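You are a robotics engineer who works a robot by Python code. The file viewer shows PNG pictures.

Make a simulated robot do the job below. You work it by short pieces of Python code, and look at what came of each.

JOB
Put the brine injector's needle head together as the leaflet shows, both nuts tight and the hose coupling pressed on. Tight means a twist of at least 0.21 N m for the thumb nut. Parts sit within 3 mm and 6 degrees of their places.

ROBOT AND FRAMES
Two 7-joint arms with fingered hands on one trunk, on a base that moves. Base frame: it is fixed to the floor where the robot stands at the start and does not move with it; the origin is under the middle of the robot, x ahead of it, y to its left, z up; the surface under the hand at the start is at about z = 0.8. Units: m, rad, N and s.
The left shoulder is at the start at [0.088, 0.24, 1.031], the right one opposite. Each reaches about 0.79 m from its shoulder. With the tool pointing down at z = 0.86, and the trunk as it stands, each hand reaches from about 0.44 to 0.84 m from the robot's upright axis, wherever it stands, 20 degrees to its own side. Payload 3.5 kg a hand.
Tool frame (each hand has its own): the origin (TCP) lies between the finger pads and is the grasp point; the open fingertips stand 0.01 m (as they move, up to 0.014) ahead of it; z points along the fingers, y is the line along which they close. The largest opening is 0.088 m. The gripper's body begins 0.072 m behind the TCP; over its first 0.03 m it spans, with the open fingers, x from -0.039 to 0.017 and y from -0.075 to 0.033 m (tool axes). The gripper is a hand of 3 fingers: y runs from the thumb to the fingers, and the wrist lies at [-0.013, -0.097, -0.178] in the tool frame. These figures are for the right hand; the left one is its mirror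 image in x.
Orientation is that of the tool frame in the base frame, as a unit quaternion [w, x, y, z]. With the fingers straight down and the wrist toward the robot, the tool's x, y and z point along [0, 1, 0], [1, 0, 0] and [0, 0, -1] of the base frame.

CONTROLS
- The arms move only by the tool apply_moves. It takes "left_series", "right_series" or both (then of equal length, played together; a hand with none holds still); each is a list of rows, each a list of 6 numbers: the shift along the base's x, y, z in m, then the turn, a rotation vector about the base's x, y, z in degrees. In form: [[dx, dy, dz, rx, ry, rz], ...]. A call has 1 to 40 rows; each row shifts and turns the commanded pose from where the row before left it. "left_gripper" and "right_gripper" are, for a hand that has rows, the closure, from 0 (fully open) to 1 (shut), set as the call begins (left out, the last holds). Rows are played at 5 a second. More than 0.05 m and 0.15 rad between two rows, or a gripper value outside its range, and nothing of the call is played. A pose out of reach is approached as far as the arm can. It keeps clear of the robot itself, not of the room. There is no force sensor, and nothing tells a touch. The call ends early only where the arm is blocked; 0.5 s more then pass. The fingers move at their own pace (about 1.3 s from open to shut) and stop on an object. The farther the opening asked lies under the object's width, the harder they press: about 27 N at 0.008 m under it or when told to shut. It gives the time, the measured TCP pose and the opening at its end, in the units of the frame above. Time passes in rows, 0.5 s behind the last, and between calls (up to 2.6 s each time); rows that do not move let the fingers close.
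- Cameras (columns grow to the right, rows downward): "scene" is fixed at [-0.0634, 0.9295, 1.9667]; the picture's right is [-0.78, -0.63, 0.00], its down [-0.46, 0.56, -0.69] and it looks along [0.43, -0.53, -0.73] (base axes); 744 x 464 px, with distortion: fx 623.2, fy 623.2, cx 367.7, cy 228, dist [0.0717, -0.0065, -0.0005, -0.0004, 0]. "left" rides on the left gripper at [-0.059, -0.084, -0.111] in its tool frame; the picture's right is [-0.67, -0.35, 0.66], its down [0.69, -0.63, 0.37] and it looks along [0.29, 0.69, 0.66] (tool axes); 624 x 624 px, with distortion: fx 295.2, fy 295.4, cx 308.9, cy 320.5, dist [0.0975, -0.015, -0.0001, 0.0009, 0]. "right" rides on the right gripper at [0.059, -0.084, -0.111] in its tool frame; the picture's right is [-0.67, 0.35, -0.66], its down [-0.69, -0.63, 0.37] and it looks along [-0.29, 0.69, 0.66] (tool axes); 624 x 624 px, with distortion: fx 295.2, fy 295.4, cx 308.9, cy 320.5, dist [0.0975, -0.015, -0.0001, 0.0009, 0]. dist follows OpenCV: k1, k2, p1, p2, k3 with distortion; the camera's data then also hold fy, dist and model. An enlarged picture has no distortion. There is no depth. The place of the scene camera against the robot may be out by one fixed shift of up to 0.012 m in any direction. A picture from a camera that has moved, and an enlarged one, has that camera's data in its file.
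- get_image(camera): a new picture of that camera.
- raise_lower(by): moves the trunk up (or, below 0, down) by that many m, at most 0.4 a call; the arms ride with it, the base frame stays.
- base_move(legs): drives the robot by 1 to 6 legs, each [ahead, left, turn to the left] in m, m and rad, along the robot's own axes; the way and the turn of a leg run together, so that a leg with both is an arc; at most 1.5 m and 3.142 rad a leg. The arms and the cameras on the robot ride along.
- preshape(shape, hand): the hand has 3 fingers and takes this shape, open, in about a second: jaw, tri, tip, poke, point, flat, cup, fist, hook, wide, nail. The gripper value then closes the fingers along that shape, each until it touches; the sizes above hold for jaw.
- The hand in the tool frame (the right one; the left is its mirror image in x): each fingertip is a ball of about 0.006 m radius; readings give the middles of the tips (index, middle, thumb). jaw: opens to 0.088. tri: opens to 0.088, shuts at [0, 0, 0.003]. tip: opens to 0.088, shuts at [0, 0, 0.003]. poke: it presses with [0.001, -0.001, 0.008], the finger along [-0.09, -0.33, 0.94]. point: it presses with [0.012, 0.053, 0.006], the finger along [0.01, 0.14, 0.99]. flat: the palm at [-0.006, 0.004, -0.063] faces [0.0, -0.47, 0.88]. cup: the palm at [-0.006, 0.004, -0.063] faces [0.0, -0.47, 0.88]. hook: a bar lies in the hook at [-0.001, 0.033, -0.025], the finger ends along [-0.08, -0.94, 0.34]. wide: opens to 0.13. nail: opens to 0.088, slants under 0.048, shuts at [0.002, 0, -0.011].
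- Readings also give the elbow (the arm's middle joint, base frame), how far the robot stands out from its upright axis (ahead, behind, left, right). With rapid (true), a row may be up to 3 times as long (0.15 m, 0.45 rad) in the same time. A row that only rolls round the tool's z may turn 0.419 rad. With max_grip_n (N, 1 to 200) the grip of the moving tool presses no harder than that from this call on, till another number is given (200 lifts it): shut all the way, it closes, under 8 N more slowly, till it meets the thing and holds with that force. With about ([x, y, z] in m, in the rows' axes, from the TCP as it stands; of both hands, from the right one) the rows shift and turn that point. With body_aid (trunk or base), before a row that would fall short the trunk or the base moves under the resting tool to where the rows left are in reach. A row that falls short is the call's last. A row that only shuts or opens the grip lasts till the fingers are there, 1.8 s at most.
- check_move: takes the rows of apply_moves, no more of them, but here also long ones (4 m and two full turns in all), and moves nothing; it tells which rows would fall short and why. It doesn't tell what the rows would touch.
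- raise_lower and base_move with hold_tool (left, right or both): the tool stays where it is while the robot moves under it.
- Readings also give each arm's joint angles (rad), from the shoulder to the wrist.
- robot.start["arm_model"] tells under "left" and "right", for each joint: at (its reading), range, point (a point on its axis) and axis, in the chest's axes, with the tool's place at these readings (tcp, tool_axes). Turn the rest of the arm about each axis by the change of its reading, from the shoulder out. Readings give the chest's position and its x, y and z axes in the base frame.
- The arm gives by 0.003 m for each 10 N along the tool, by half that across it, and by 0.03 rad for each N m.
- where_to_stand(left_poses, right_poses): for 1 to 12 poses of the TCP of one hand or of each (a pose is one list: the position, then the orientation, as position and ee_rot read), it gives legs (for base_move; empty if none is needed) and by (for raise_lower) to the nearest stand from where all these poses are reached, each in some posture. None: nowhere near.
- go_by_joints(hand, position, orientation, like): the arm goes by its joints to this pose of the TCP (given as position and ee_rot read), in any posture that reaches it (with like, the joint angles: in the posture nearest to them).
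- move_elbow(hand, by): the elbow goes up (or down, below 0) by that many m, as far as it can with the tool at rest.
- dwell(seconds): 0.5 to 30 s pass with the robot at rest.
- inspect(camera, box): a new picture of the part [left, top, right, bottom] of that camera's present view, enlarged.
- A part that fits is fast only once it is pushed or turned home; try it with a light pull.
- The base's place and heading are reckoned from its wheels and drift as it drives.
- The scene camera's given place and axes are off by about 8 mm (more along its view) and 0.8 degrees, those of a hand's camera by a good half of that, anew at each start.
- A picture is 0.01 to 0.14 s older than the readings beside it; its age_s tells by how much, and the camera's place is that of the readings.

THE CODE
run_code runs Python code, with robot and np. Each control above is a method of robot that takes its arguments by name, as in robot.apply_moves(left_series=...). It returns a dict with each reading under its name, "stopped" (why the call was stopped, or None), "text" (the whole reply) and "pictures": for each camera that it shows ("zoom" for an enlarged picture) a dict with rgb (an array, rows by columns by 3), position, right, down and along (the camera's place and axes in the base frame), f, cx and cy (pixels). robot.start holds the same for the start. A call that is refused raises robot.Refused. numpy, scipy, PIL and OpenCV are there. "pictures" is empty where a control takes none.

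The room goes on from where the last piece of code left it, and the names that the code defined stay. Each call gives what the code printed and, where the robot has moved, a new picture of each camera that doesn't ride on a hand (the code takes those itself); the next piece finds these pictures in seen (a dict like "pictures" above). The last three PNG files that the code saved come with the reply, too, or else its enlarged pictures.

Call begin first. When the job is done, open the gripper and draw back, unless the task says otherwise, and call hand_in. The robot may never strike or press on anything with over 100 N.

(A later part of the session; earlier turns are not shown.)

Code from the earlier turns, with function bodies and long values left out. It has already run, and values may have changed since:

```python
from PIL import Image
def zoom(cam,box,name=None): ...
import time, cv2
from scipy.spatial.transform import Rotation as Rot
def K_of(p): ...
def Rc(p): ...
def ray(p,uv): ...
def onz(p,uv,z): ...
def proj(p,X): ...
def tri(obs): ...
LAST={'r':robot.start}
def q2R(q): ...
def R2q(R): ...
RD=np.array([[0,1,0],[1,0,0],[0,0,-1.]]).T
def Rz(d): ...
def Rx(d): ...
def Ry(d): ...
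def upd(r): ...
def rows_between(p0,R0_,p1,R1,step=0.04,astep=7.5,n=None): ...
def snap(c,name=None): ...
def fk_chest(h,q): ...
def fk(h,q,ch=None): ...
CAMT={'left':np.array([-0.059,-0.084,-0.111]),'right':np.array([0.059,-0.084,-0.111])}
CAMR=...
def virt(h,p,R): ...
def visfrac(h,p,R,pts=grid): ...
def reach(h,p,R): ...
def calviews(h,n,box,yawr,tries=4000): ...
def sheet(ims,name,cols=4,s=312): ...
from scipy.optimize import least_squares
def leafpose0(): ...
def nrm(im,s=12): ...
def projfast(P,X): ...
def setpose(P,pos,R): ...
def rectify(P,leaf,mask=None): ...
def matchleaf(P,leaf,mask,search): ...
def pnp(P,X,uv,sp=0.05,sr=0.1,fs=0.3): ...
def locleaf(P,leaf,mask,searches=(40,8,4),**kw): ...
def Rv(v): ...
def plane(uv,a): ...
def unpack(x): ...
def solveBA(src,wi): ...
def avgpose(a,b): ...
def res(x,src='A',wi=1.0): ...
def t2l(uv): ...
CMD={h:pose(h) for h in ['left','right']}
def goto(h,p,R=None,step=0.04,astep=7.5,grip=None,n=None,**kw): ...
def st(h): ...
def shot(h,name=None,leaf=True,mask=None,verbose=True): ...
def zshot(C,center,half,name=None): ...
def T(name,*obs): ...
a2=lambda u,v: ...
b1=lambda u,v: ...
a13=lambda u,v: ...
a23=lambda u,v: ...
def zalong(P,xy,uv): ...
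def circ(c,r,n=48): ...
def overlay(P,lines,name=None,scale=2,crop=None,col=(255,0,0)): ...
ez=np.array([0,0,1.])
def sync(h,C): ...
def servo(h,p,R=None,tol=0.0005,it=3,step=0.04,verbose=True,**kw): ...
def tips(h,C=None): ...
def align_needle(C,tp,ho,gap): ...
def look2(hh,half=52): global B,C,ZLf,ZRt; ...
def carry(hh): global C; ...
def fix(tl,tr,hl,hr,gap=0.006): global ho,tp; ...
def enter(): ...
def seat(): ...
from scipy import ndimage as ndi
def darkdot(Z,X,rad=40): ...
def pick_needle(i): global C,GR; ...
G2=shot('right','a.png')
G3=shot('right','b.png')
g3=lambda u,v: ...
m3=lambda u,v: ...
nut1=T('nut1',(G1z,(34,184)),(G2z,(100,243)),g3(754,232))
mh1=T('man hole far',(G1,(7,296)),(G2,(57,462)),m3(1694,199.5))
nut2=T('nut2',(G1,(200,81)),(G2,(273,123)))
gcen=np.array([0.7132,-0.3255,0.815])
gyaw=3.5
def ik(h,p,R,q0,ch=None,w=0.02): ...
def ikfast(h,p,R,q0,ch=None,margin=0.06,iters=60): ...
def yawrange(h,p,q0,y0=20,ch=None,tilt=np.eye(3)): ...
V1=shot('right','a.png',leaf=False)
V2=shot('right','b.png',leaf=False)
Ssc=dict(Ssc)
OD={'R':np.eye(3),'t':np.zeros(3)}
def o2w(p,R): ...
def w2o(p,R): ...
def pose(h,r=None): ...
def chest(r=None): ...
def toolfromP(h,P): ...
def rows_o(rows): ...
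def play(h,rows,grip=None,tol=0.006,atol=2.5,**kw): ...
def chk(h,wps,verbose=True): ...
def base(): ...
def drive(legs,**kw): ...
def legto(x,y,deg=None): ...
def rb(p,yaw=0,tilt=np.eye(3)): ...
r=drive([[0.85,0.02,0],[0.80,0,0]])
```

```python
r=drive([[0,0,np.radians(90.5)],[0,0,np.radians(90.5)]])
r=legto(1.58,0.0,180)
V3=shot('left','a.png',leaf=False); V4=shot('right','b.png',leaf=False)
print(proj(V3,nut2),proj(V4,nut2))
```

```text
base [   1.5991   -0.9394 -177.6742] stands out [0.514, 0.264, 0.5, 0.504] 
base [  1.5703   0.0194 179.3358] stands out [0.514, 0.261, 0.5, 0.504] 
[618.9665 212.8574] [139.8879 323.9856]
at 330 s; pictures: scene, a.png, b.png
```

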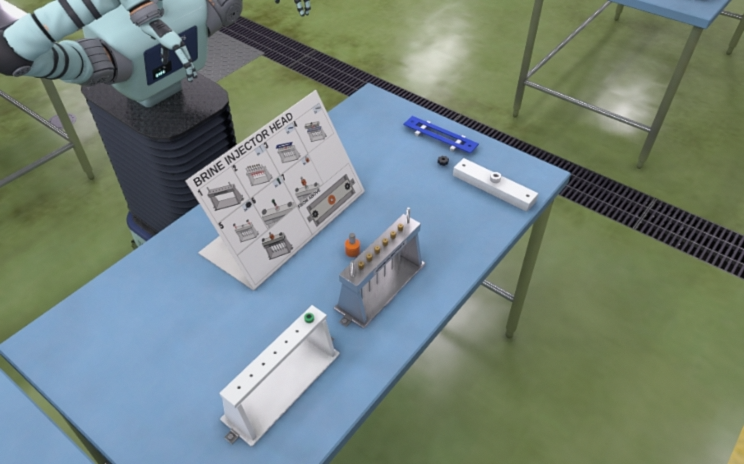

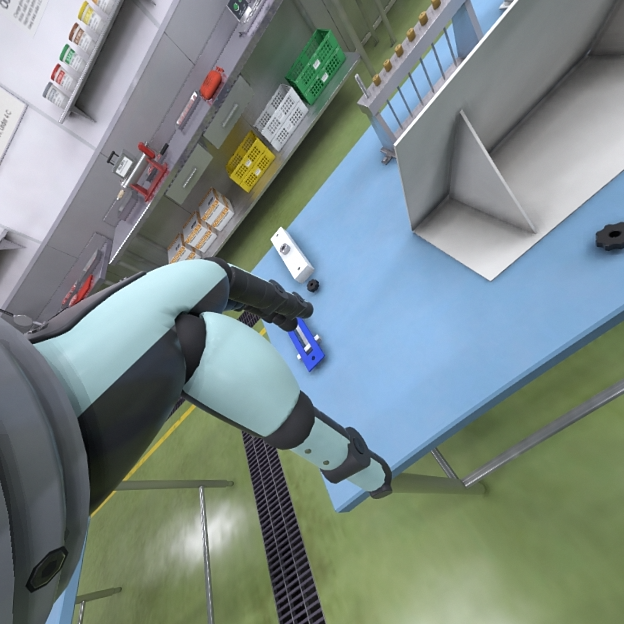

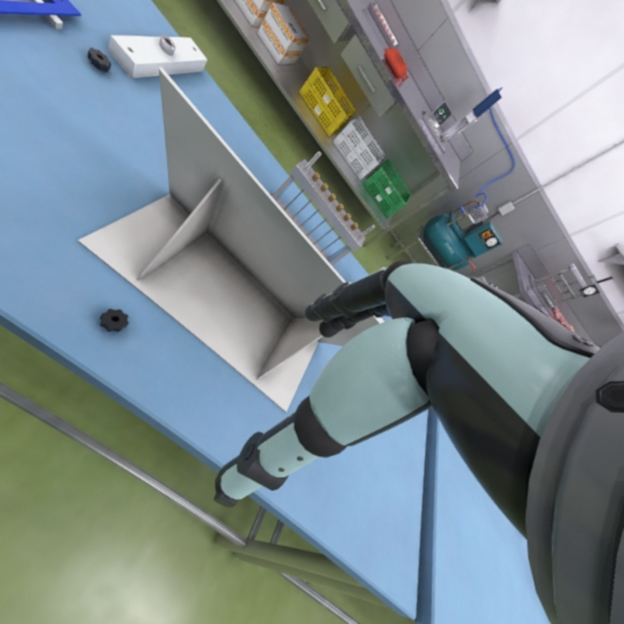

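```python
nb=T('nut2',(V3,(615,234)),(V4,(116,319)))
T('stand corner',(V3,(491,280)),(V4,(79,240))); T('gusset foot',(V3,(536,233)),(V4,(139,279)));T('gusset top',(V3,(462,109)),(V4,(220,178)));T('leaf top',(V3,(394,145)),(V4,(161,68)))
R180=Rz(180)@RD
upd(robot.preshape(shape='tri',hand='right'))
chk('right',[(nb+[0.05,0.06,0.15],R180),(nb+[0,0,0.06],R180),(nb+[0,0,-0.005],R180)])
goto('right',nb+[0.05,0.07,0.14],R180,grip=0.35); st('right')
K1=shot('right',leaf=False); K1z=zshot(K1,nb,52,'a.png')
goto('right',nb+[0.0,0.0,0.07],R180); st('right')
K2=shot('right','c.png',leaf=False); K2z=zshot(K2,nb,52,'b.png')
```

```text
nut2 [1.0084 0.0905 0.8173] [1.08 1.08]
stand corner [ 0.9464 -0.019   0.8057] [1.14 1.14]
gusset foot [0.9329 0.0636 0.8042] [1.71 1.71]
gusset top [0.8782 0.0623 1.0103] [1.09 1.09]
leaf top [ 0.9029 -0.0204  1.0637] [0.8 0.8]
every row is in reach
right fingertips at the last pose, as now bent (base frame): [[0.959, 0.085, 0.811], [0.958, 0.099, 0.81], [1.058, 0.092, 0.811]]
right p [1.0591 0.1604 0.9589] rv [  0.13   0.38 179.84] meas-cmd mm [ 0.7 -0.1  1.6] [-0.24  0.08 -0.16] w 0.0576 q [2.133, 1.269, -1.508, 2.201, 1.756, -1.566, 1.929]
right p [1.007  0.0917 0.8876] rv [  0.13   0.38 179.84] meas-cmd mm [-1.4  1.2  0.3] [-0.24  0.08 -0.16] w 0.0576 q [2.005, 0.946, -1.555, 1.951, 1.552, -1.51, 2.002]
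at 334 s; pictures: scene, a.png, c.png, b.png
```

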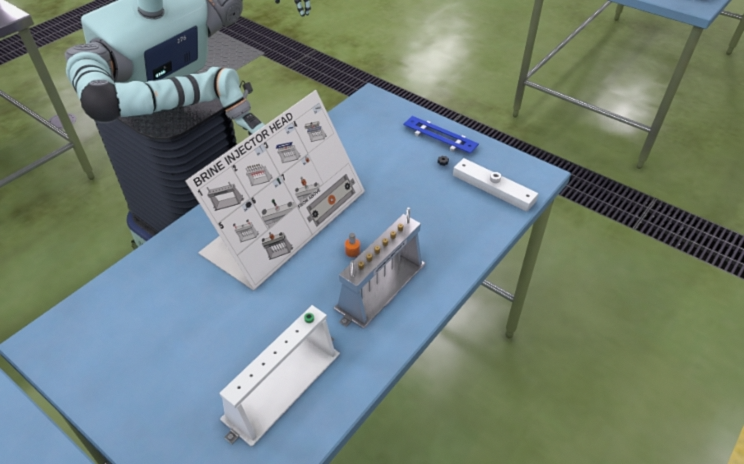

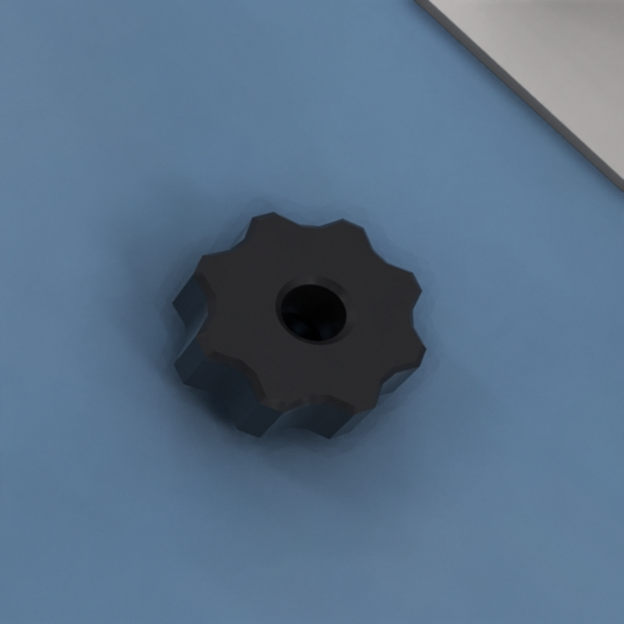

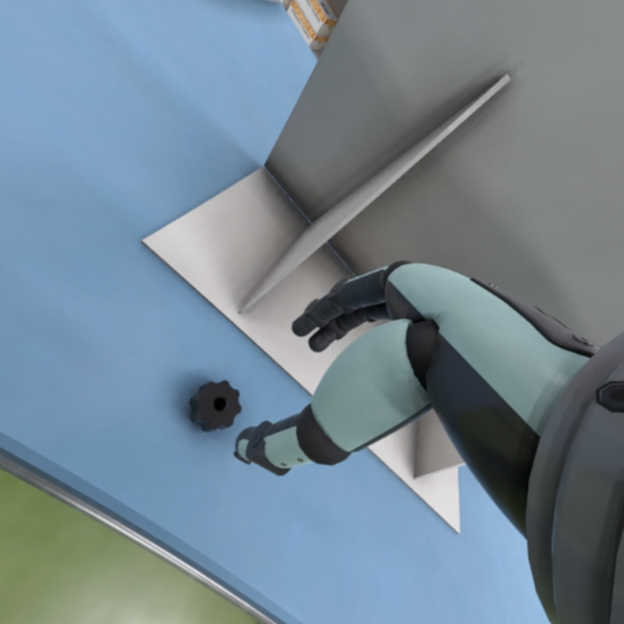

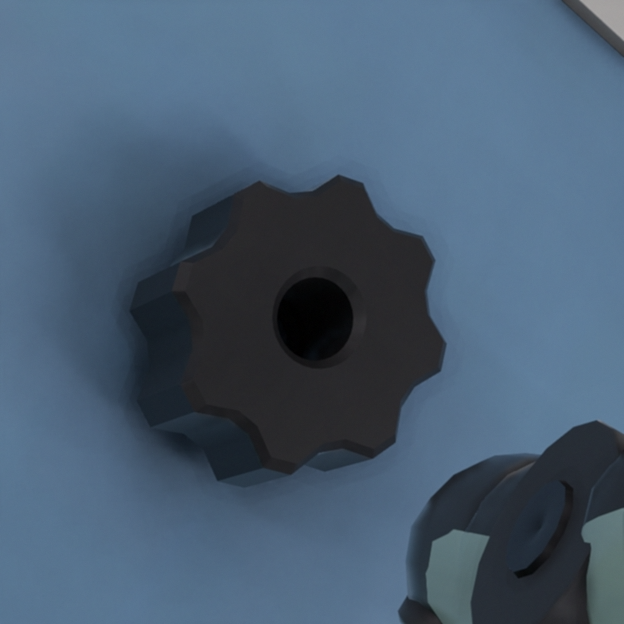

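```python
nb=T('nut2',(K1z,(314.5,310)),(K2z,(320,317)),(V3,(615,234)))
nb=T('nut2',(K1z,(314.5,310)),(K2z,(320,317)))
def lobes(Z,c,pts):
    for uv in pts:
        d=onz(Z,uv,c[2])-c; print(round(np.linalg.norm(d)*1000,1),round(np.degrees(np.arctan2(d[1],d[0]))%45,1),end=' | ')
    print()
lobes(K2z,nb,[(351,179),(429,248),(443,358),(385,449),(283,466),(193,397),(184,278),(250,187)])
lobes(K2z,nb,[(428,305),(400,412),(198,335),(305,194)])
c=onz(K2z,(184,278),nb[2]); print('lobe bottom',zalong(K2z,onz(K2z,(180,277),nb[2]-0.001),(135,297)))
print('hole r',np.linalg.norm(onz(K2z,(320,266),nb[2])-nb))
_=overlay(K2z,[circ(nb,0.016),circ(nb-0.012*ez,0.016),circ(nb-0.016*ez,0.016),circ(nb,0.005)],'a.png',scale=1)
```

```text
nut2 [1.0082 0.0907 0.8176] [0.85 0.55 1.37]
nut2 [1.008  0.0908 0.8187] [0.15 0.15]
15.3 23.3 | 15.0 21.9 | 15.1 19.5 | 15.5 19.5 | 15.5 21.2 | 15.8 21.9 | 15.4 22.7 | 15.6 22.9 | 
12.8 42.4 | 13.5 33.8 | 13.5 44.9 | 13.1 45.0 | 
lobe bottom [1.0137 0.0763 0.8062]
hole r 0.0052578076577440395
at 334 s; pictures: a.png
```

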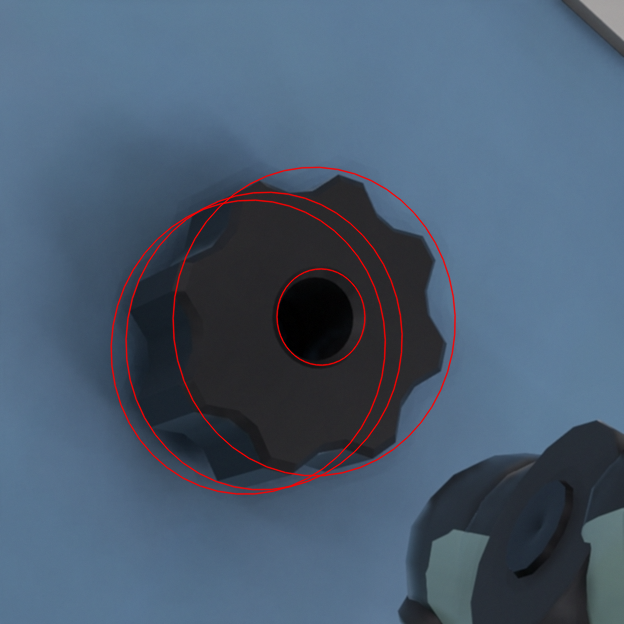

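```python
sync('right',K2)
goto('right',[nb[0],nb[1],0.835],R180,step=0.02)
K3=shot('right',leaf=False); K3z=zshot(K3,nb,90)
a=overlay(K3z,[circ(nb,0.0155)]+list(tips('right',K3)),scale=1)
sync('right',K3)
goto('right',[nb[0],nb[1],0.8155],R180,step=0.007)
r=play('right',[[0]*6]*2,1.0,max_grip_n=12); st('right'); print(r['right_fingertips'])
K4=shot('right',leaf=False); K4z=zshot(K4,nb,90)
b=overlay(K4z,[circ(nb,0.0155)]+list(tips('right',K4)),scale=1)
goto('right',CMD['right'][0]+[0,0,0.04],step=0.008); st('right')
K5=shot('right',leaf=False); K5z=zshot(K5,nb+0.04*ez,90)
Image.fromarray(np.hstack([a,b,K5z['rgb']])).save('a.png')
```

```text
right p [1.0072 0.0907 0.8169] rv [  0.13  -0.38 179.84] meas-cmd mm [-0.8 -0.1  1.4] [ 0.24  0.08 -0.16] w 0.0222 q [1.899, 0.887, -1.628, 1.946, 1.361, -1.454, 2.082]
[[0.0082, 0.0152, 0.0045], [-0.0086, 0.0159, 0.0028], [0.001, -0.0208, 0.0039]]
right p [1.0081 0.0917 0.8577] rv [  0.25  -0.25 179.84] meas-cmd mm [0.1 0.9 2.2] [ 0.16  0.16 -0.16] w 0.0222 q [1.972, 0.925, -1.593, 1.96, 1.475, -1.487, 2.044]
at 340 s; pictures: scene, a.png
```

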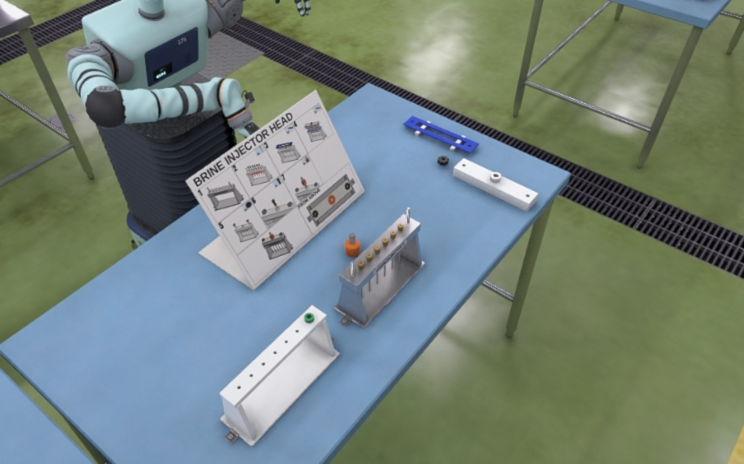

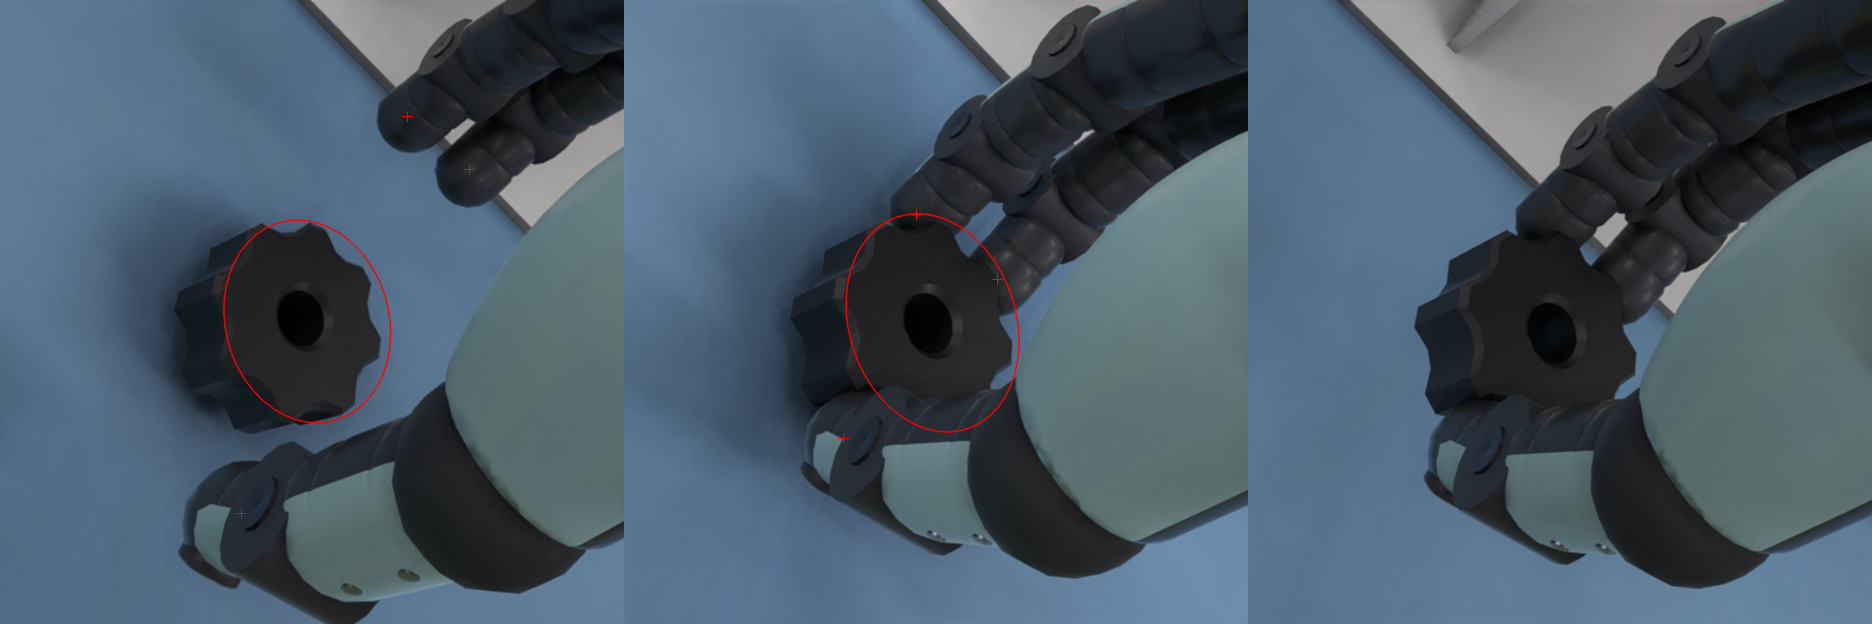

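```python
goto('right',CMD['right'][0]+[0.04,0,0.06],step=0.02)
goto('right',*rb([0.46,-0.20,1.12]),step=0.03); st('right')
r=legto(1.60,-0.94)
print(r['right_width'])
r=legto(1.60,-0.94,90)
print(r['right_width'])
r=legto(0.86,-0.95,90)
print(r['right_width'])
V3=shot('left','a.png',leaf=False); V4=shot('right','b.png',leaf=False)
```

```text
right p [1.1117 0.2253 1.1205] rv [  0.25   0.25 179.35] meas-cmd mm [-0.5  1.6  0.5] [-0.16  0.16 -0.1 ] w 0.0221 q [2.496, 1.518, -1.414, 2.082, 2.334, -1.88, 1.716]
base [  1.591   -0.9598 178.5909] stands out [0.514, 0.261, 0.499, 0.524] 
0.0211
base [ 1.6092 -0.9413 89.9544] stands out [0.514, 0.259, 0.498, 0.524] 
0.0211
base [ 0.8435 -0.9517 89.6679] stands out [0.514, 0.259, 0.5, 0.523] 
0.0211
at 359 s; pictures: scene, a.png, b.png
```

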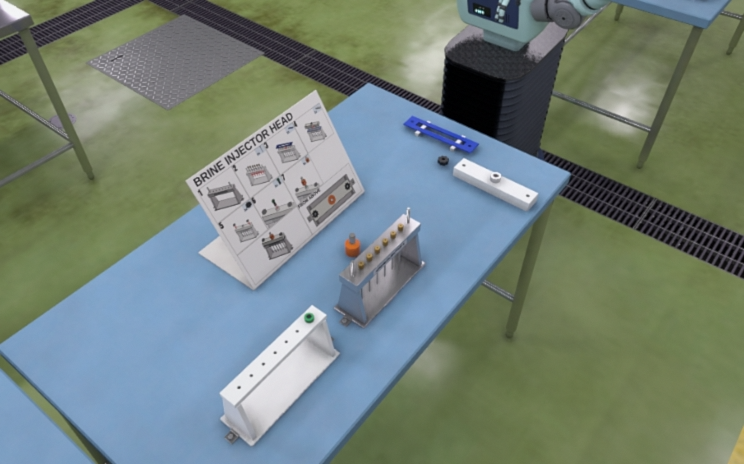

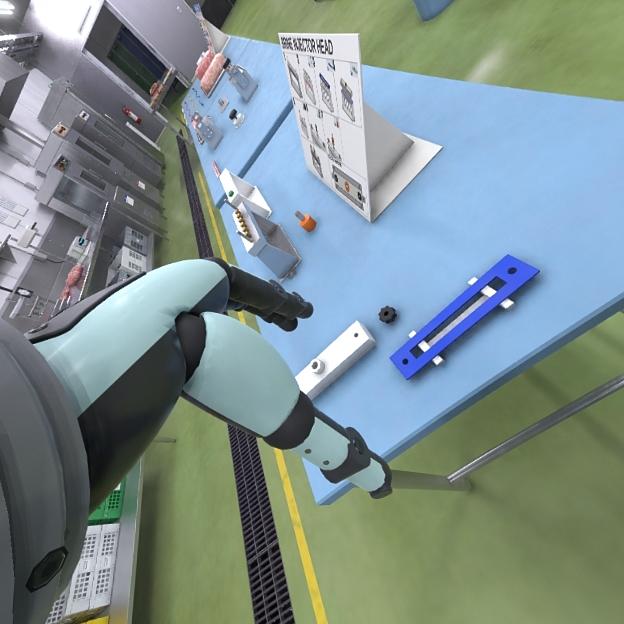

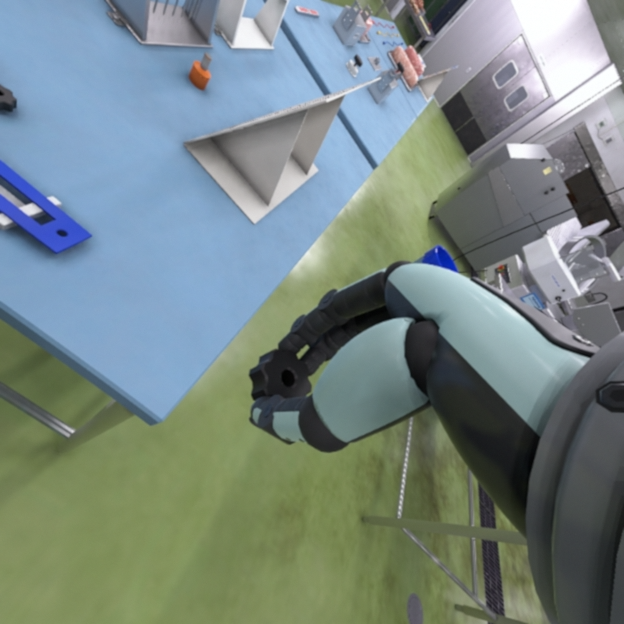

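```python
def fitOD(meas,true):
    meas=np.array(meas)[:,:2];true=np.array(true)[:,:2];a=meas-meas.mean(0);b=true-true.mean(0)
    th=np.arctan2((a[:,0]*b[:,1]-a[:,1]*b[:,0]).sum(),(a*b).sum()); R=Rz(np.degrees(th)); t=np.r_[true.mean(0)-R[:2,:2]@meas.mean(0),0]
    print('OD change',np.degrees(th),t,'res',(meas@R[:2,:2].T+t[:2]-true)*1000)
    applyOD(R,t)
def applyOD(R,t):
    OD['t']=R@OD['t']+t; OD['R']=R@OD['R']
    for h in CMD: CMD[h]=(R@CMD[h][0]+t,R@CMD[h][1])
gh_near=np.array([0.6156,-0.3315,0.815]); gh_far=np.array([0.8109,-0.3195,0.815])
fitOD([onz(V3,(512,270),0.815),onz(V3,(405,362),0.815),onz(V3,(388,313),0.817),onz(V3,(356,335),0.8288),onz(V3,(443,148),0.804)],[gh_far,gh_near,nut1,mh1,[0.9236,-0.0027,0.8]])
print(base())
Rg=Rz(90+gyaw)@RD
chk('left',[(gcen+[0,-0.03,0.15],Rg),(gcen,Rg),(gcen+[0,0,0.25],Rg)])
goto('left',gcen+[-0.06,-0.02,0.15],Rg,grip=0.15); st('left')
K1=shot('left','a.png',leaf=False); K1z=zshot(K1,gcen,150,'b.png')
_=overlay(K1z,[circ(gh_far,0.005),circ(gh_near,0.005)],'b.png',scale=2)
```

```text
OD change 2.6638786085562187 [-0.0315 -0.0178  0.    ] res [[ 0.1307  2.2185]
 [-1.3748  0.181 ]
 [ 2.6953 -1.831 ]
 [-0.9611  0.5869]
 [-0.4901 -1.1554]]
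[ 0.8554 -0.9293 92.3318]
left hand would fall short: row 2, 3, 4, 5, 6 (row 2: joint 2 at its end (1 is at the shoulder); short by 0.07 m and 0.0 rad; another posture of the arm reaches the last pose; with body_aid the robot looks for a place from which the rows are in reach)
left fingertips at the last pose, as now bent (base frame): [[0.736, -0.294, 1.062], [0.722, -0.292, 1.062], [0.73, -0.392, 1.064]]
left p [ 0.6539 -0.3443  0.9652] rv [-0.28  0.27 93.47] meas-cmd mm [0.7 1.2 0.2] [-0.34 -0.02 -0.03] w 0.0753 q [-0.962, 2.553, 1.492, 1.738, 1.784, -1.356, 1.506]
at 361 s; pictures: scene, a.png, b.png
```

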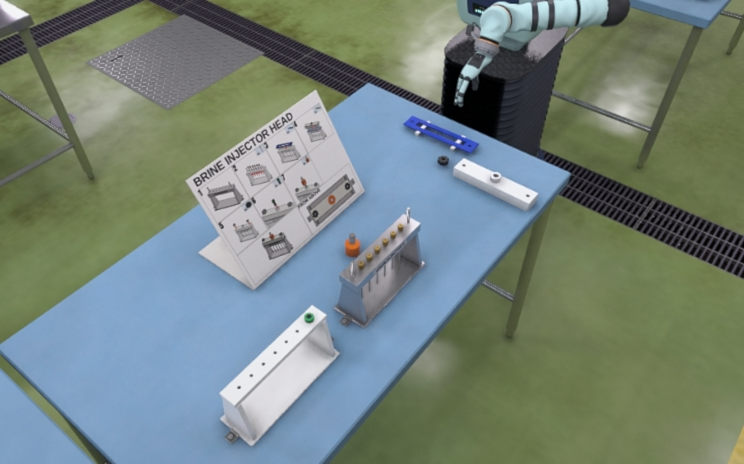

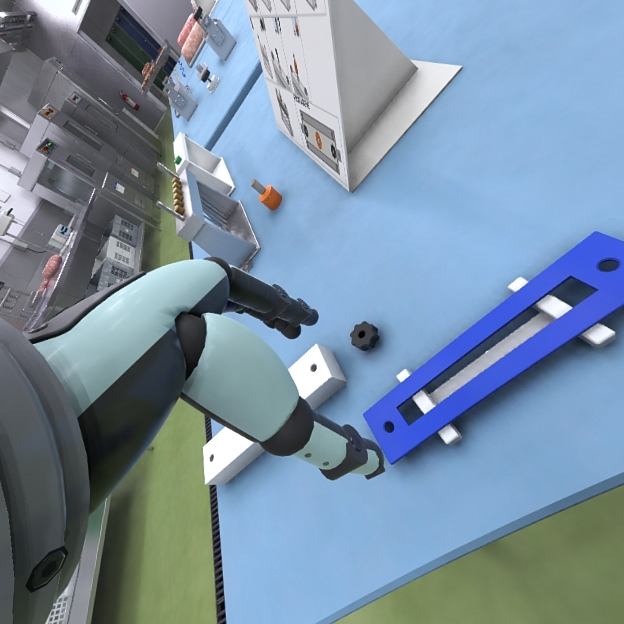

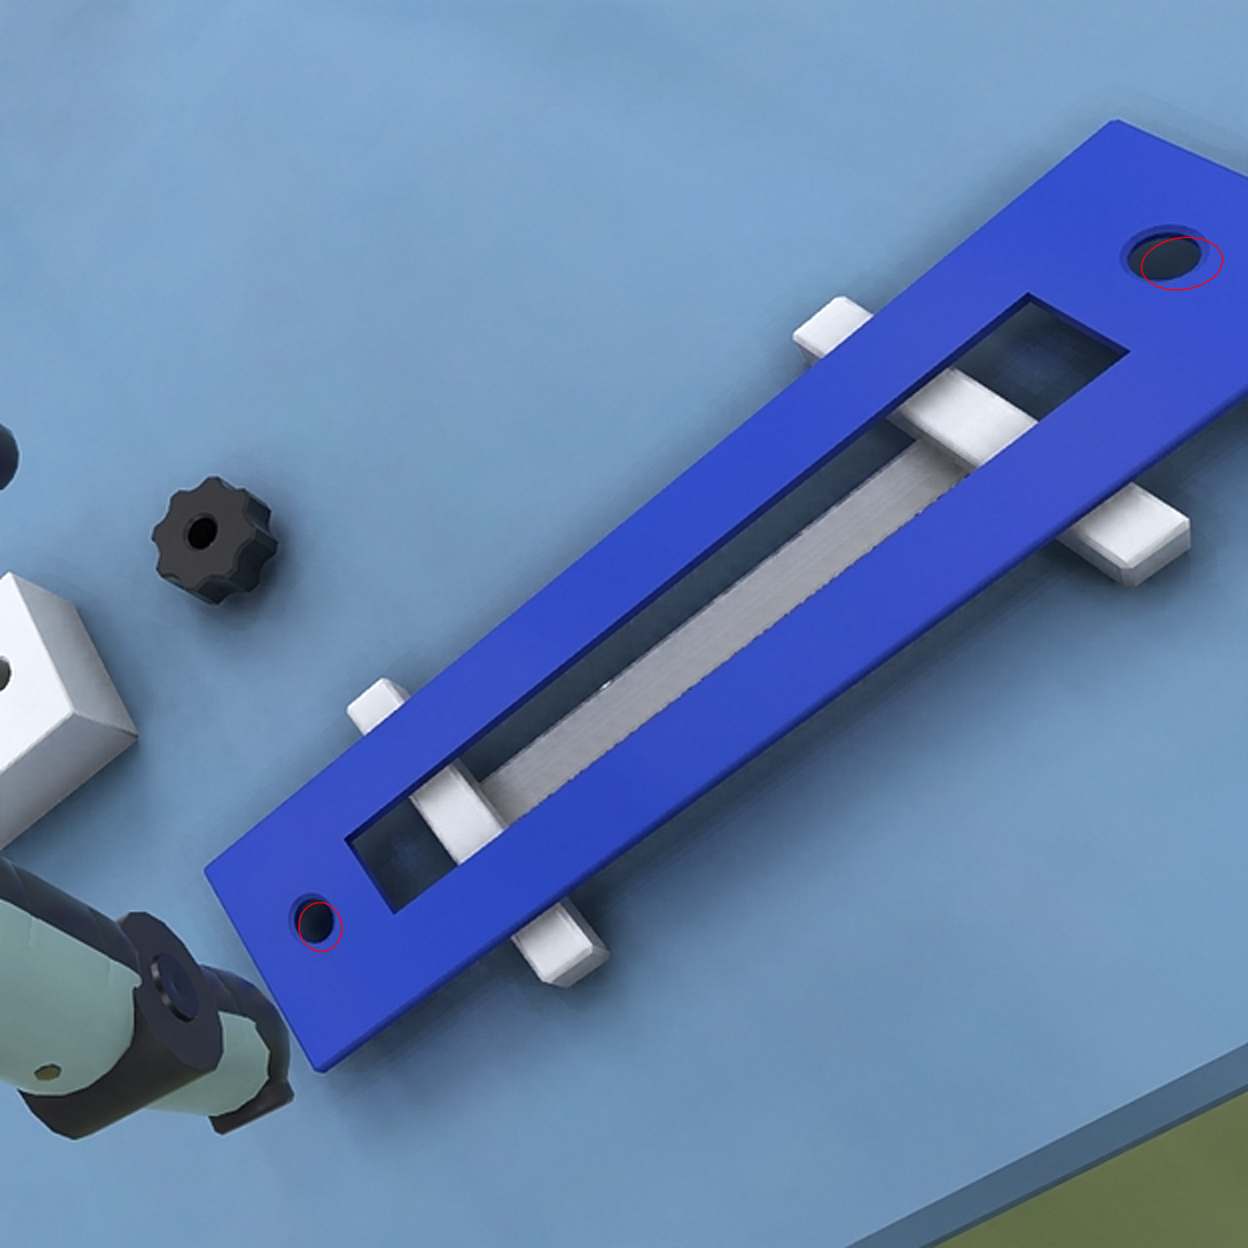

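```python
for nme,uv in dict(hf=(1165,256),hn=(314,918),c1=(1115,120),c2=(204,871),c3=(318,1070),s1=(1028,292),s2=(1131,351),s3=(344,839),s4=(395,914),hfe=(1209,250)).items():
    print(nme,onz(K1z,(uv[0]/2-0.25,uv[1]/2-0.25),0.815))
def gbj(h,p,R,like=None):
    po,Ro=w2o(p,R); a=dict(hand=h,position=[float(x) for x in po],orientation=R2q(Ro))
    if like is not None: a['like']=[float(x) for x in like]
    r=upd(robot.go_by_joints(**a)); CMD[h]=pose(h); st(h); return r
p,R=rb([0.47,0.38,1.15])
goto('left',p,R); st('left')
q,ok=ikfast('left',p,R,np.array([2.3,1.6,-1.4,1.8,2.4,-1.9,1.2])); print(q,ok)
r=gbj('left',p,R,q)
chk('left',[(gcen+[0,-0.03,0.15],Rg),(gcen,Rg),(gcen+[0,0,0.25],Rg)])
```

```text
hf [ 0.8106 -0.3169  0.815 ]
hn [ 0.6153 -0.3294  0.815 ]
c1 [ 0.8255 -0.2913  0.815 ]
c2 [ 0.5966 -0.3065  0.815 ]
c3 [ 0.6004 -0.3552  0.815 ]
s1 [ 0.7941 -0.3081  0.815 ]
s2 [ 0.7954 -0.327   0.815 ]
s3 [ 0.6301 -0.319   0.815 ]
s4 [ 0.6316 -0.3378  0.815 ]
hfe [ 0.8148 -0.3204  0.815 ]
left p [ 0.4556 -0.4746  1.1496] rv [ 0.18  0.   92.32] meas-cmd mm [-1.1  0.6 -0.4] [ 0.11  0.12 -0.01] w 0.0753 q [-0.464, 2.009, 1.497, 1.667, 2.4, -1.95, 1.122]
[ 2.3745  1.8589 -1.3385  1.8087  2.3958 -1.9563  1.1453] True
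left p [ 0.4561 -0.475   1.15  ] rv [-0.09 -0.09 92.55] meas-cmd mm [0. 0. 0.] [0. 0. 0.] w 0.0753 q [-1.176, 2.012, 2.203, 1.702, 2.328, -1.977, 1.157]
left hand would fall short: row 3, 4, 5, 6, 7 (row 3: joint 2 at its end (1 is at the shoulder); short by 0.051 m and 0.0 rad; another posture of the arm reaches the last pose; with body_aid the robot looks for a place from which the rows are in reach)
left fingertips at the last pose, as now bent (base frame): [[0.737, -0.3, 1.06], [0.723, -0.299, 1.062], [0.731, -0.386, 1.063]]
at 368 s; pictures: scene
```

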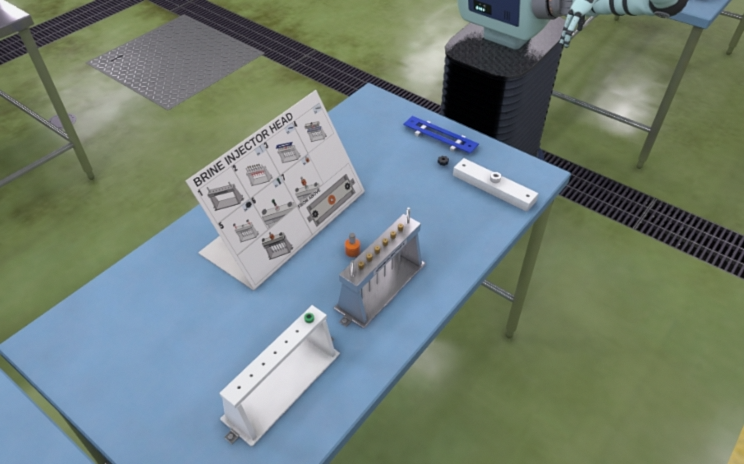

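```python
print(r['text'])
p,R=rb([0.50,0.30,1.15])
q,ok=ikfast('left',p,R,np.array([1.8,1.4,-0.7,1.7,2.3,-2.1,1.4])); print(q,ok)
r=gbj('left',p,R,q); print(r['text'])
chk('left',[(gcen+[0,-0.03,0.15],Rg),(gcen,Rg),(gcen+[0,0,0.25],Rg)])
```

```text
time_s: 368.1
left_position: [0.4658, -0.4794, 1.15]
left_ee_rot: [0.001, 0.001, 1.0, 0.0]
left_width: 0.0753
left_shape: tri
left_fingertips: [[-0.008, 0.0415, 0.0057], [0.0065, 0.0429, 0.0026], [-0.0006, -0.0438, 0.0018]]
left_joint angles: [-1.176, 2.012, 2.203, 1.702, 2.328, -1.977, 1.157]
left_elbow: [0.3404, -0.7811, 1.158]
right_position: [1.051, -0.4892, 1.121]
right_ee_rot: [0.0, 0.005, 1.0, 0.001]
right_width: 0.0211
right_shape: tri
right_fingertips: [[0.0073, 0.0154, 0.0039], [-0.0077, 0.0166, 0.0025], [0.0012, -0.0208, 0.0031]]
right_joint angles: [2.426, 1.515, -1.367, 2.096, 2.314, -1.881, 1.728]
right_elbow: [1.3072, -0.7094, 1.2103]
trunk travel left (down, up): [-0.13, 0.324]
robot x, y, heading: [0.8436, -0.9517, 1.565]
stands out: [0.528, 0.259, 0.573, 0.524]
chest position: [0.8446, -0.8922, 1.0442]
chest axes: [[0.0082, 0.9611, -0.2762], [-1.0, 0.0083, -0.0005], [0.0018, 0.2762, 0.9611]]
[ 1.8456  1.5607 -0.7089  1.8344  2.3555 -2.1664  1.5069] True
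left p [ 0.5353 -0.4405  1.1491] rv [-0.36 -0.01 92.32] meas-cmd mm [0. 0. 0.] [0. 0. 0.] w 0.0753 q [1.902, 1.578, -0.759, 1.838, 2.374, -2.157, 1.508]
time_s: 372.6
left_position: [0.5465, -0.4486, 1.1491]
left_ee_rot: [0.002, 0.003, 1.0, -0.002]
left_width: 0.0753
left_shape: tri
left_fingertips: [[-0.008, 0.0415, 0.0057], [0.0065, 0.0429, 0.0026], [-0.0006, -0.0438, 0.0018]]
left_joint angles: [1.902, 1.578, -0.759, 1.838, 2.374, -2.157, 1.508]
left_elbow: [0.3577, -0.7017, 1.1557]
right_position: [1.05, -0.4873, 1.1215]
right_ee_rot: [0.001, 0.005, 1.0, 0.001]
right_width: 0.0211
right_shape: tri
right_fingertips: [[0.0073, 0.0154, 0.0039], [-0.0077, 0.0166, 0.0025], [0.0, -0.0199, 0.0024]]
right_joint angles: [2.438, 1.515, -1.37, 2.093, 2.321, -1.887, 1.73]
right_elbow: [1.3047, -0.7123, 1.2139]
trunk travel left (down, up): [-0.13, 0.324]
robot x, y, heading: [0.8436, -0.9517, 1.565]
stands out: [0.559, 0.259, 0.555, 0.524]
chest position: [0.8455, -0.8897, 1.0424]
chest axes: [[0.0081, 0.9599, -0.2803], [-1.0, 0.0084, -0.0003], [0.0021, 0.2803, 0.9599]]
every row is in reach
left fingertips at the last pose, as now bent (base frame): [[0.736, -0.301, 1.061], [0.722, -0.3, 1.063], [0.73, -0.387, 1.064]]
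at 373 s; pictures: scene
```

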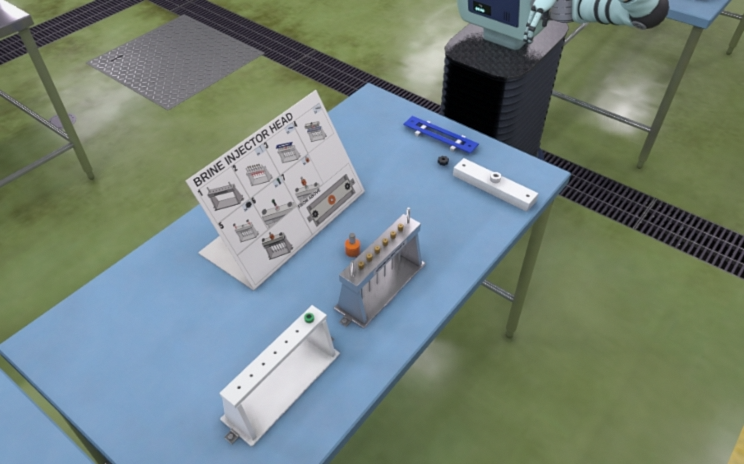

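```python
gcen=np.array([0.713,-0.3232,0.815]); gyaw=3.66; Rg=Rz(90+gyaw)@RD
def gasket_lines(c,R):
    def P(pts): return np.array([c+R@np.array([x,y,0]) for x,y in pts])
    def rect(a,b): 
        k=[(-a,-b),(a,-b),(a,b),(-a,b),(-a,-b)]; return P([np.array(k[i])+(np.array(k[i+1])-np.array(k[i]))*t for i in range(4) for t in np.linspace(0,1,12)])
    t=np.linspace(0,2*np.pi,33)
    return [rect(0.1145,0.0244),rect(0.082,0.0094)]+[P(np.c_[s*0.098+0.0055*np.cos(t),0.0055*np.sin(t)]) for s in(-1,1)]
goto('left',gcen+[0,-0.02,0.15],Rg,grip=0.23)
goto('left',gcen+[0,0,0.035],Rg,step=0.025); st('left'); print(LAST['r']['left_fingertips'])
K2=shot('left','a.png',leaf=False); K2z=zshot(K2,(440,290),184)
_=overlay(K2z,gasket_lines(gcen,Rz(gyaw))+list(tips('left',K2)),'b.png',scale=2)
```

```text
left p [ 0.7133 -0.3229  0.8505] rv [ 0.46 -0.08 93.47] meas-cmd mm [0.3 0.3 0.5] [ 0.33  0.25 -0.19] w 0.0679 q [1.487, 0.923, -1.031, 1.841, 1.395, -1.759, 1.775]
[[-0.0071, 0.0384, 0.0028], [0.0075, 0.0398, 0.0026], [-0.0007, -0.0409, 0.0019]]
at 377 s; pictures: scene, a.png, b.png
```

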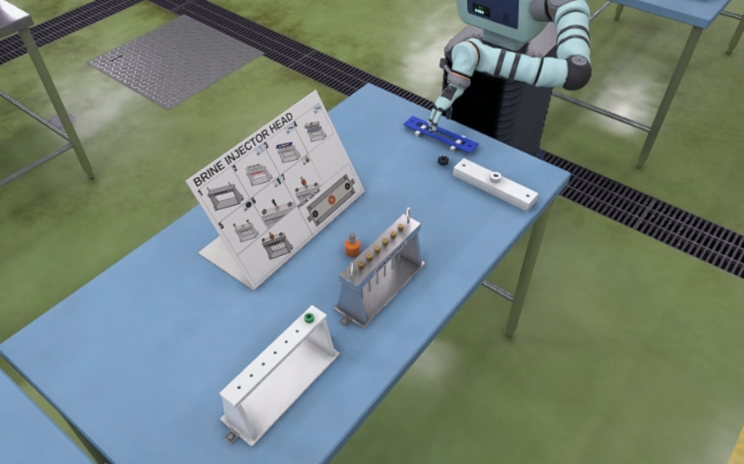

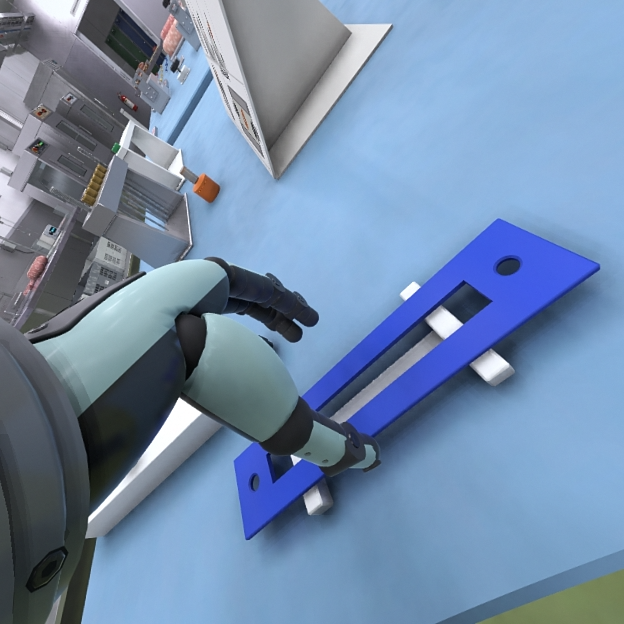

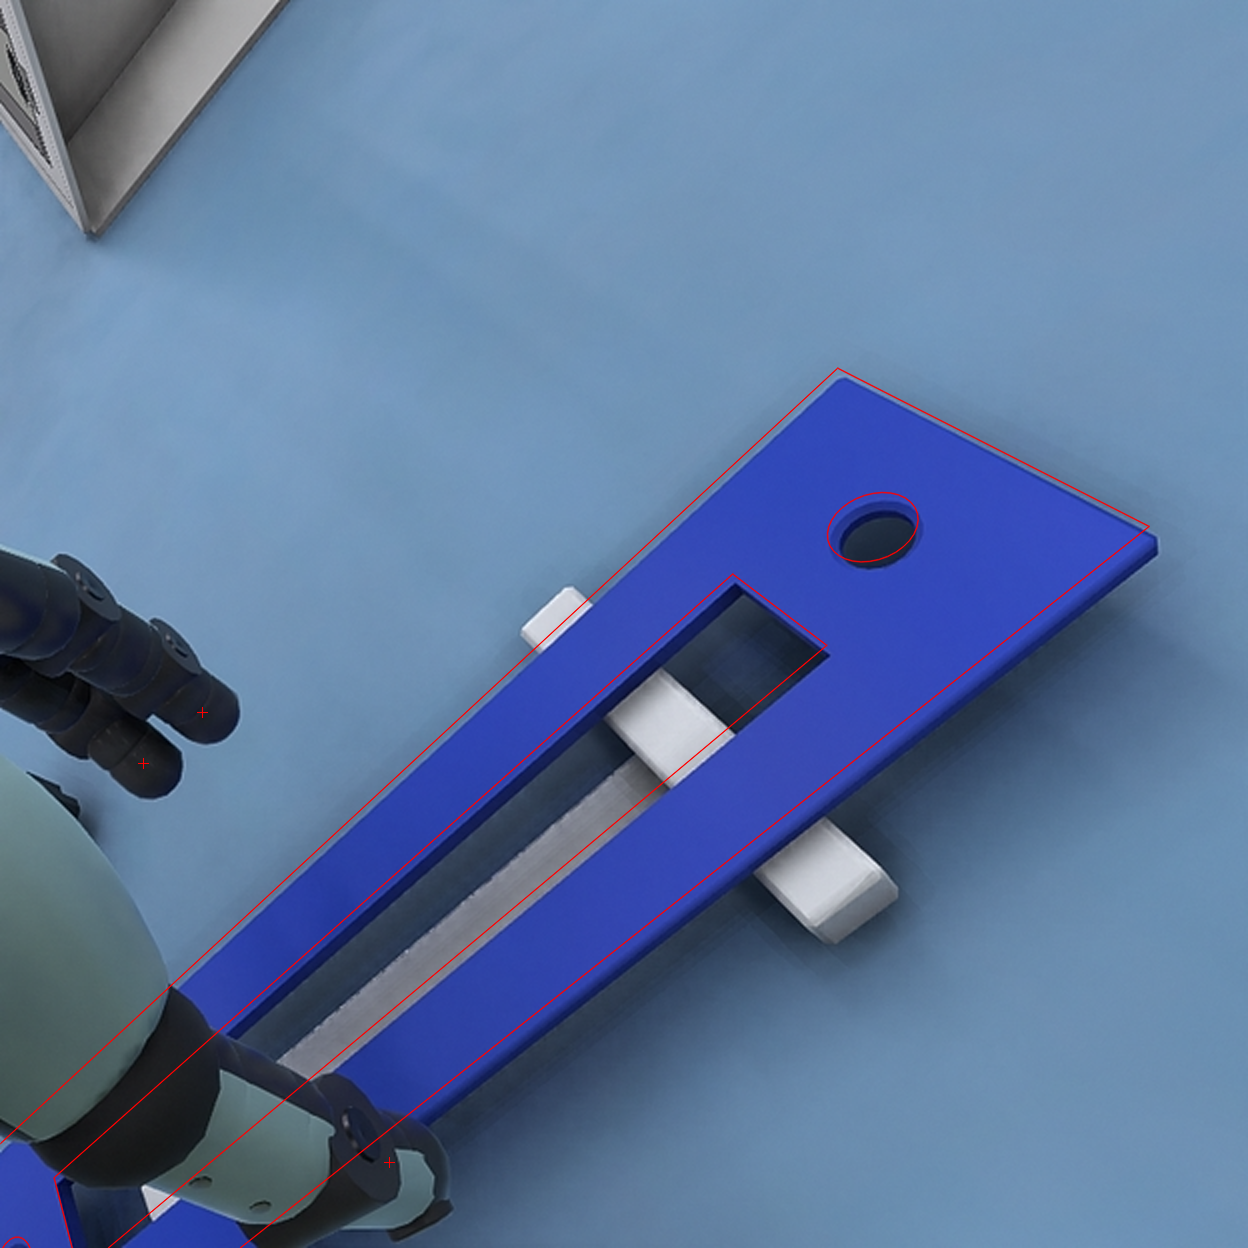

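```python
GD=dict(a=0.1145,b=0.0244,sa=0.082,sb=0.0094,t=0.003)
def blue(P):
    g=P['rgb'].astype(np.float32); return (g[...,2]-np.maximum(g[...,0],g[...,1]))/(g[...,2]+20)
def gsamples(D):
    pts=[];nr=[]
    for (a,b,s) in[(D['a'],D['b'],1),(D['sa'],D['sb'],-1)]:
        for sg in(-1,1):
            for t in np.linspace(-0.95,0.95,40): pts.append((t*a,sg*b,0));nr.append((0,sg*s,0))
            for t in np.linspace(-0.8,0.8,16 if s>0 else 6): pts.append((sg*a,t*b,0));nr.append((sg*s,0,0))
    return np.array(pts),np.array(nr,float)
def edge_obs(P,c,R,pts,nr,thick,chan,search,lo,hi):
    X=pts@R.T+c; Nw=nr@R.T
    vis=((np.array(P['position'])-X)*Nw).sum(1)>0   # side face is seen -> silhouette is the lower edge
    X=X-np.outer(vis*thick,R[:,2])
    tg_=np.cross(R[:,2],Nw)
    u=projfast(P,X); ut=projfast(P,X+1e-3*tg_)-u; un=projfast(P,X+1e-3*Nw)-u
    n=np.c_[-ut[:,1],ut[:,0]]; n/=np.linalg.norm(n,axis=1)[:,None]; n*=np.sign((n*un).sum(1))[:,None]
    s=np.arange(-search-3,search+3.01,0.25); out=[]
    front=((X-P['position'])@Rc(P))[:,2]>0.03
    for i in range(len(X)):
        q=u[i]+s[:,None]*n[i]
        if not front[i] or q.min()<1 or q.max()>min(chan.shape)-2: continue
        v=ndi.map_coordinates(chan,[q[:,1],q[:,0]],order=1); g=v[:-8]-v[8:]; k=np.argmax(g)+4
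        if k<10 or k>len(s)-11: continue
        vi,vo=v[k-10],v[k+10]
        if vi<hi or vo>lo: continue
        mid=(vi+vo)/2; j=k-10+np.nonzero(v[k-10:k+11]<mid)[0][0]
        sj=s[j-1]+0.25*(v[j-1]-mid)/(v[j-1]-v[j]); out.append((i,vis[i],*(u[i]+sj*n[i]),*n[i]))
    return np.array(out).reshape(-1,6)
def fit_gasket(Ps,c,R,dims=False,searches=(10,5,3),verbose=True):
    D=dict(GD); ch=[cv2.GaussianBlur(blue(P),(0,0),0.6) for P in Ps]
    for se in searches:
        pts,nr=gsamples(D); obs=[edge_obs(P,c,R,pts,nr,D['t'],h_,se,0.3,0.42) for P,h_ in zip(Ps,ch)]
        def f(x):
            D2=dict(D)
            if dims:
                for k_,v in zip(['a','b','sa','sb','t'],x[6:]): D2[k_]+=v
            p2,_=gsamples(D2); R2=Rv(x[3:6])@R; o=[]
            for P,ob in zip(Ps,obs):
                i=ob[:,0].astype(int); X=(p2[i]-np.outer(ob[:,1]*D2['t'],ez))@R2.T+c+x[:3]
                o.append(((projfast(P,X)-ob[:,2:4])*ob[:,4:6]).sum(1))
            return np.concatenate(o+[x[:3]/0.02,x[3:6]/0.2]+([x[6:]/0.003] if dims else []))
        s=least_squares(f,np.zeros(11 if dims else 6),loss='cauchy',f_scale=max(0.4,se/6),x_scale=0.001)
        c=c+s.x[:3];R=Rv(s.x[3:6])@R
        if dims:
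            for k_,v in zip(['a','b','sa','sb','t'],s.x[6:]): D[k_]+=v
    if verbose: print('gasket',c,Rot.from_matrix(R).as_euler('ZYX',degrees=True).round(2),'n',[len(o) for o in obs],'med',np.median(np.abs(s.fun)).round(3),{k:round(v,5) for k,v in D.items()} if dims else '')
    return c,R,D
print(blue(K2)[300,500],blue(K2)[100,500])
c1,R1_,D1=fit_gasket([K1],gcen,Rz(gyaw),True)
c2,R2_,D2=fit_gasket([K2,K2z],gcen,Rz(gyaw),True)
c2,R2_,_=fit_gasket([K2,K2z],gcen,Rz(gyaw))
c1,R1_,_=fit_gasket([K1,K1z],gcen,Rz(gyaw))
c3,R3_,D3=fit_gasket([K1,K1z,K2,K2z],gcen,Rz(gyaw),True)
```

```text
0.5406504 0.16872428
gasket [ 0.713  -0.3232  0.8157] [ 3.89  0.26 -0.7 ] n [185] med 0.059 {'a': np.float64(0.11495), 'b': np.float64(0.02525), 'sa': np.float64(0.0812), 'sb': np.float64(0.00909), 't': np.float64(0.0022)}
gasket [ 0.7127 -0.3244  0.8141] [ 3.65 -0.01 -0.19] n [166, 128] med 0.139 {'a': np.float64(0.11466), 'b': np.float64(0.02488), 'sa': np.float64(0.08162), 'sb': np.float64(0.00924), 't': np.float64(0.00302)}
gasket [ 0.712  -0.3252  0.8151] [ 3.29 -0.67  0.4 ] n [163, 127] med 0.345 
gasket [ 0.7122 -0.3237  0.816 ] [ 3.63 -0.38  2.88] n [185, 187] med 0.354 
gasket [ 0.7117 -0.319   0.8043] [ 3.74 -0.01  1.65] n [185, 177, 144, 128] med 0.201 {'a': np.float64(0.11897), 'b': np.float64(0.02591), 'sa': np.float64(0.0838), 'sb': np.float64(0.00949), 't': np.float64(0.00292)}
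at 377 s; pictures: none, as the robot has not moved
```

```python
GD.update({k:float(v) for k,v in D2.items()})
gc,gR,_=fit_gasket([K2,K2z],c2,R2_)
sync('left',K2)
goto('left',[gc[0],gc[1],0.8157],Rg,step=0.007); st('left')
K3=shot('left',leaf=False); K3z=zshot(K3,(420,350),200)
gc,gR,_=fit_gasket([K3,K3z],gc,gR)
print('tips',tips('left',K3)-gc)
def inhand(C,c,R): 
    pt,Rt=C['tool']; return Rt.T@(c-pt),Rt.T@R
print(inhand(K3,gc,gR)[0])
```

```text
gasket [ 0.7127 -0.3244  0.8141] [ 3.65 -0.01 -0.19] n [165, 128] med 0.14 
left p [ 0.7107 -0.3233  0.8165] rv [-0.19  0.18 93.92] meas-cmd mm [-1.9  1.1  0.8] [-0.23 -0.01  0.26] w 0.0679 q [1.421, 0.906, -1.051, 1.829, 1.311, -1.703, 1.768]
gasket [ 0.7125 -0.3234  0.8149] [ 3.79  0.12 -0.18] n [161, 138] med 0.16 
tips [[ 0.0032  0.0384 -0.0011]
 [-0.0114  0.0387 -0.001 ]
 [ 0.0023 -0.0412  0.    ]]
[-0.0012  0.0003  0.0018]
at 378 s; pictures: scene, 556_zoom.png
```

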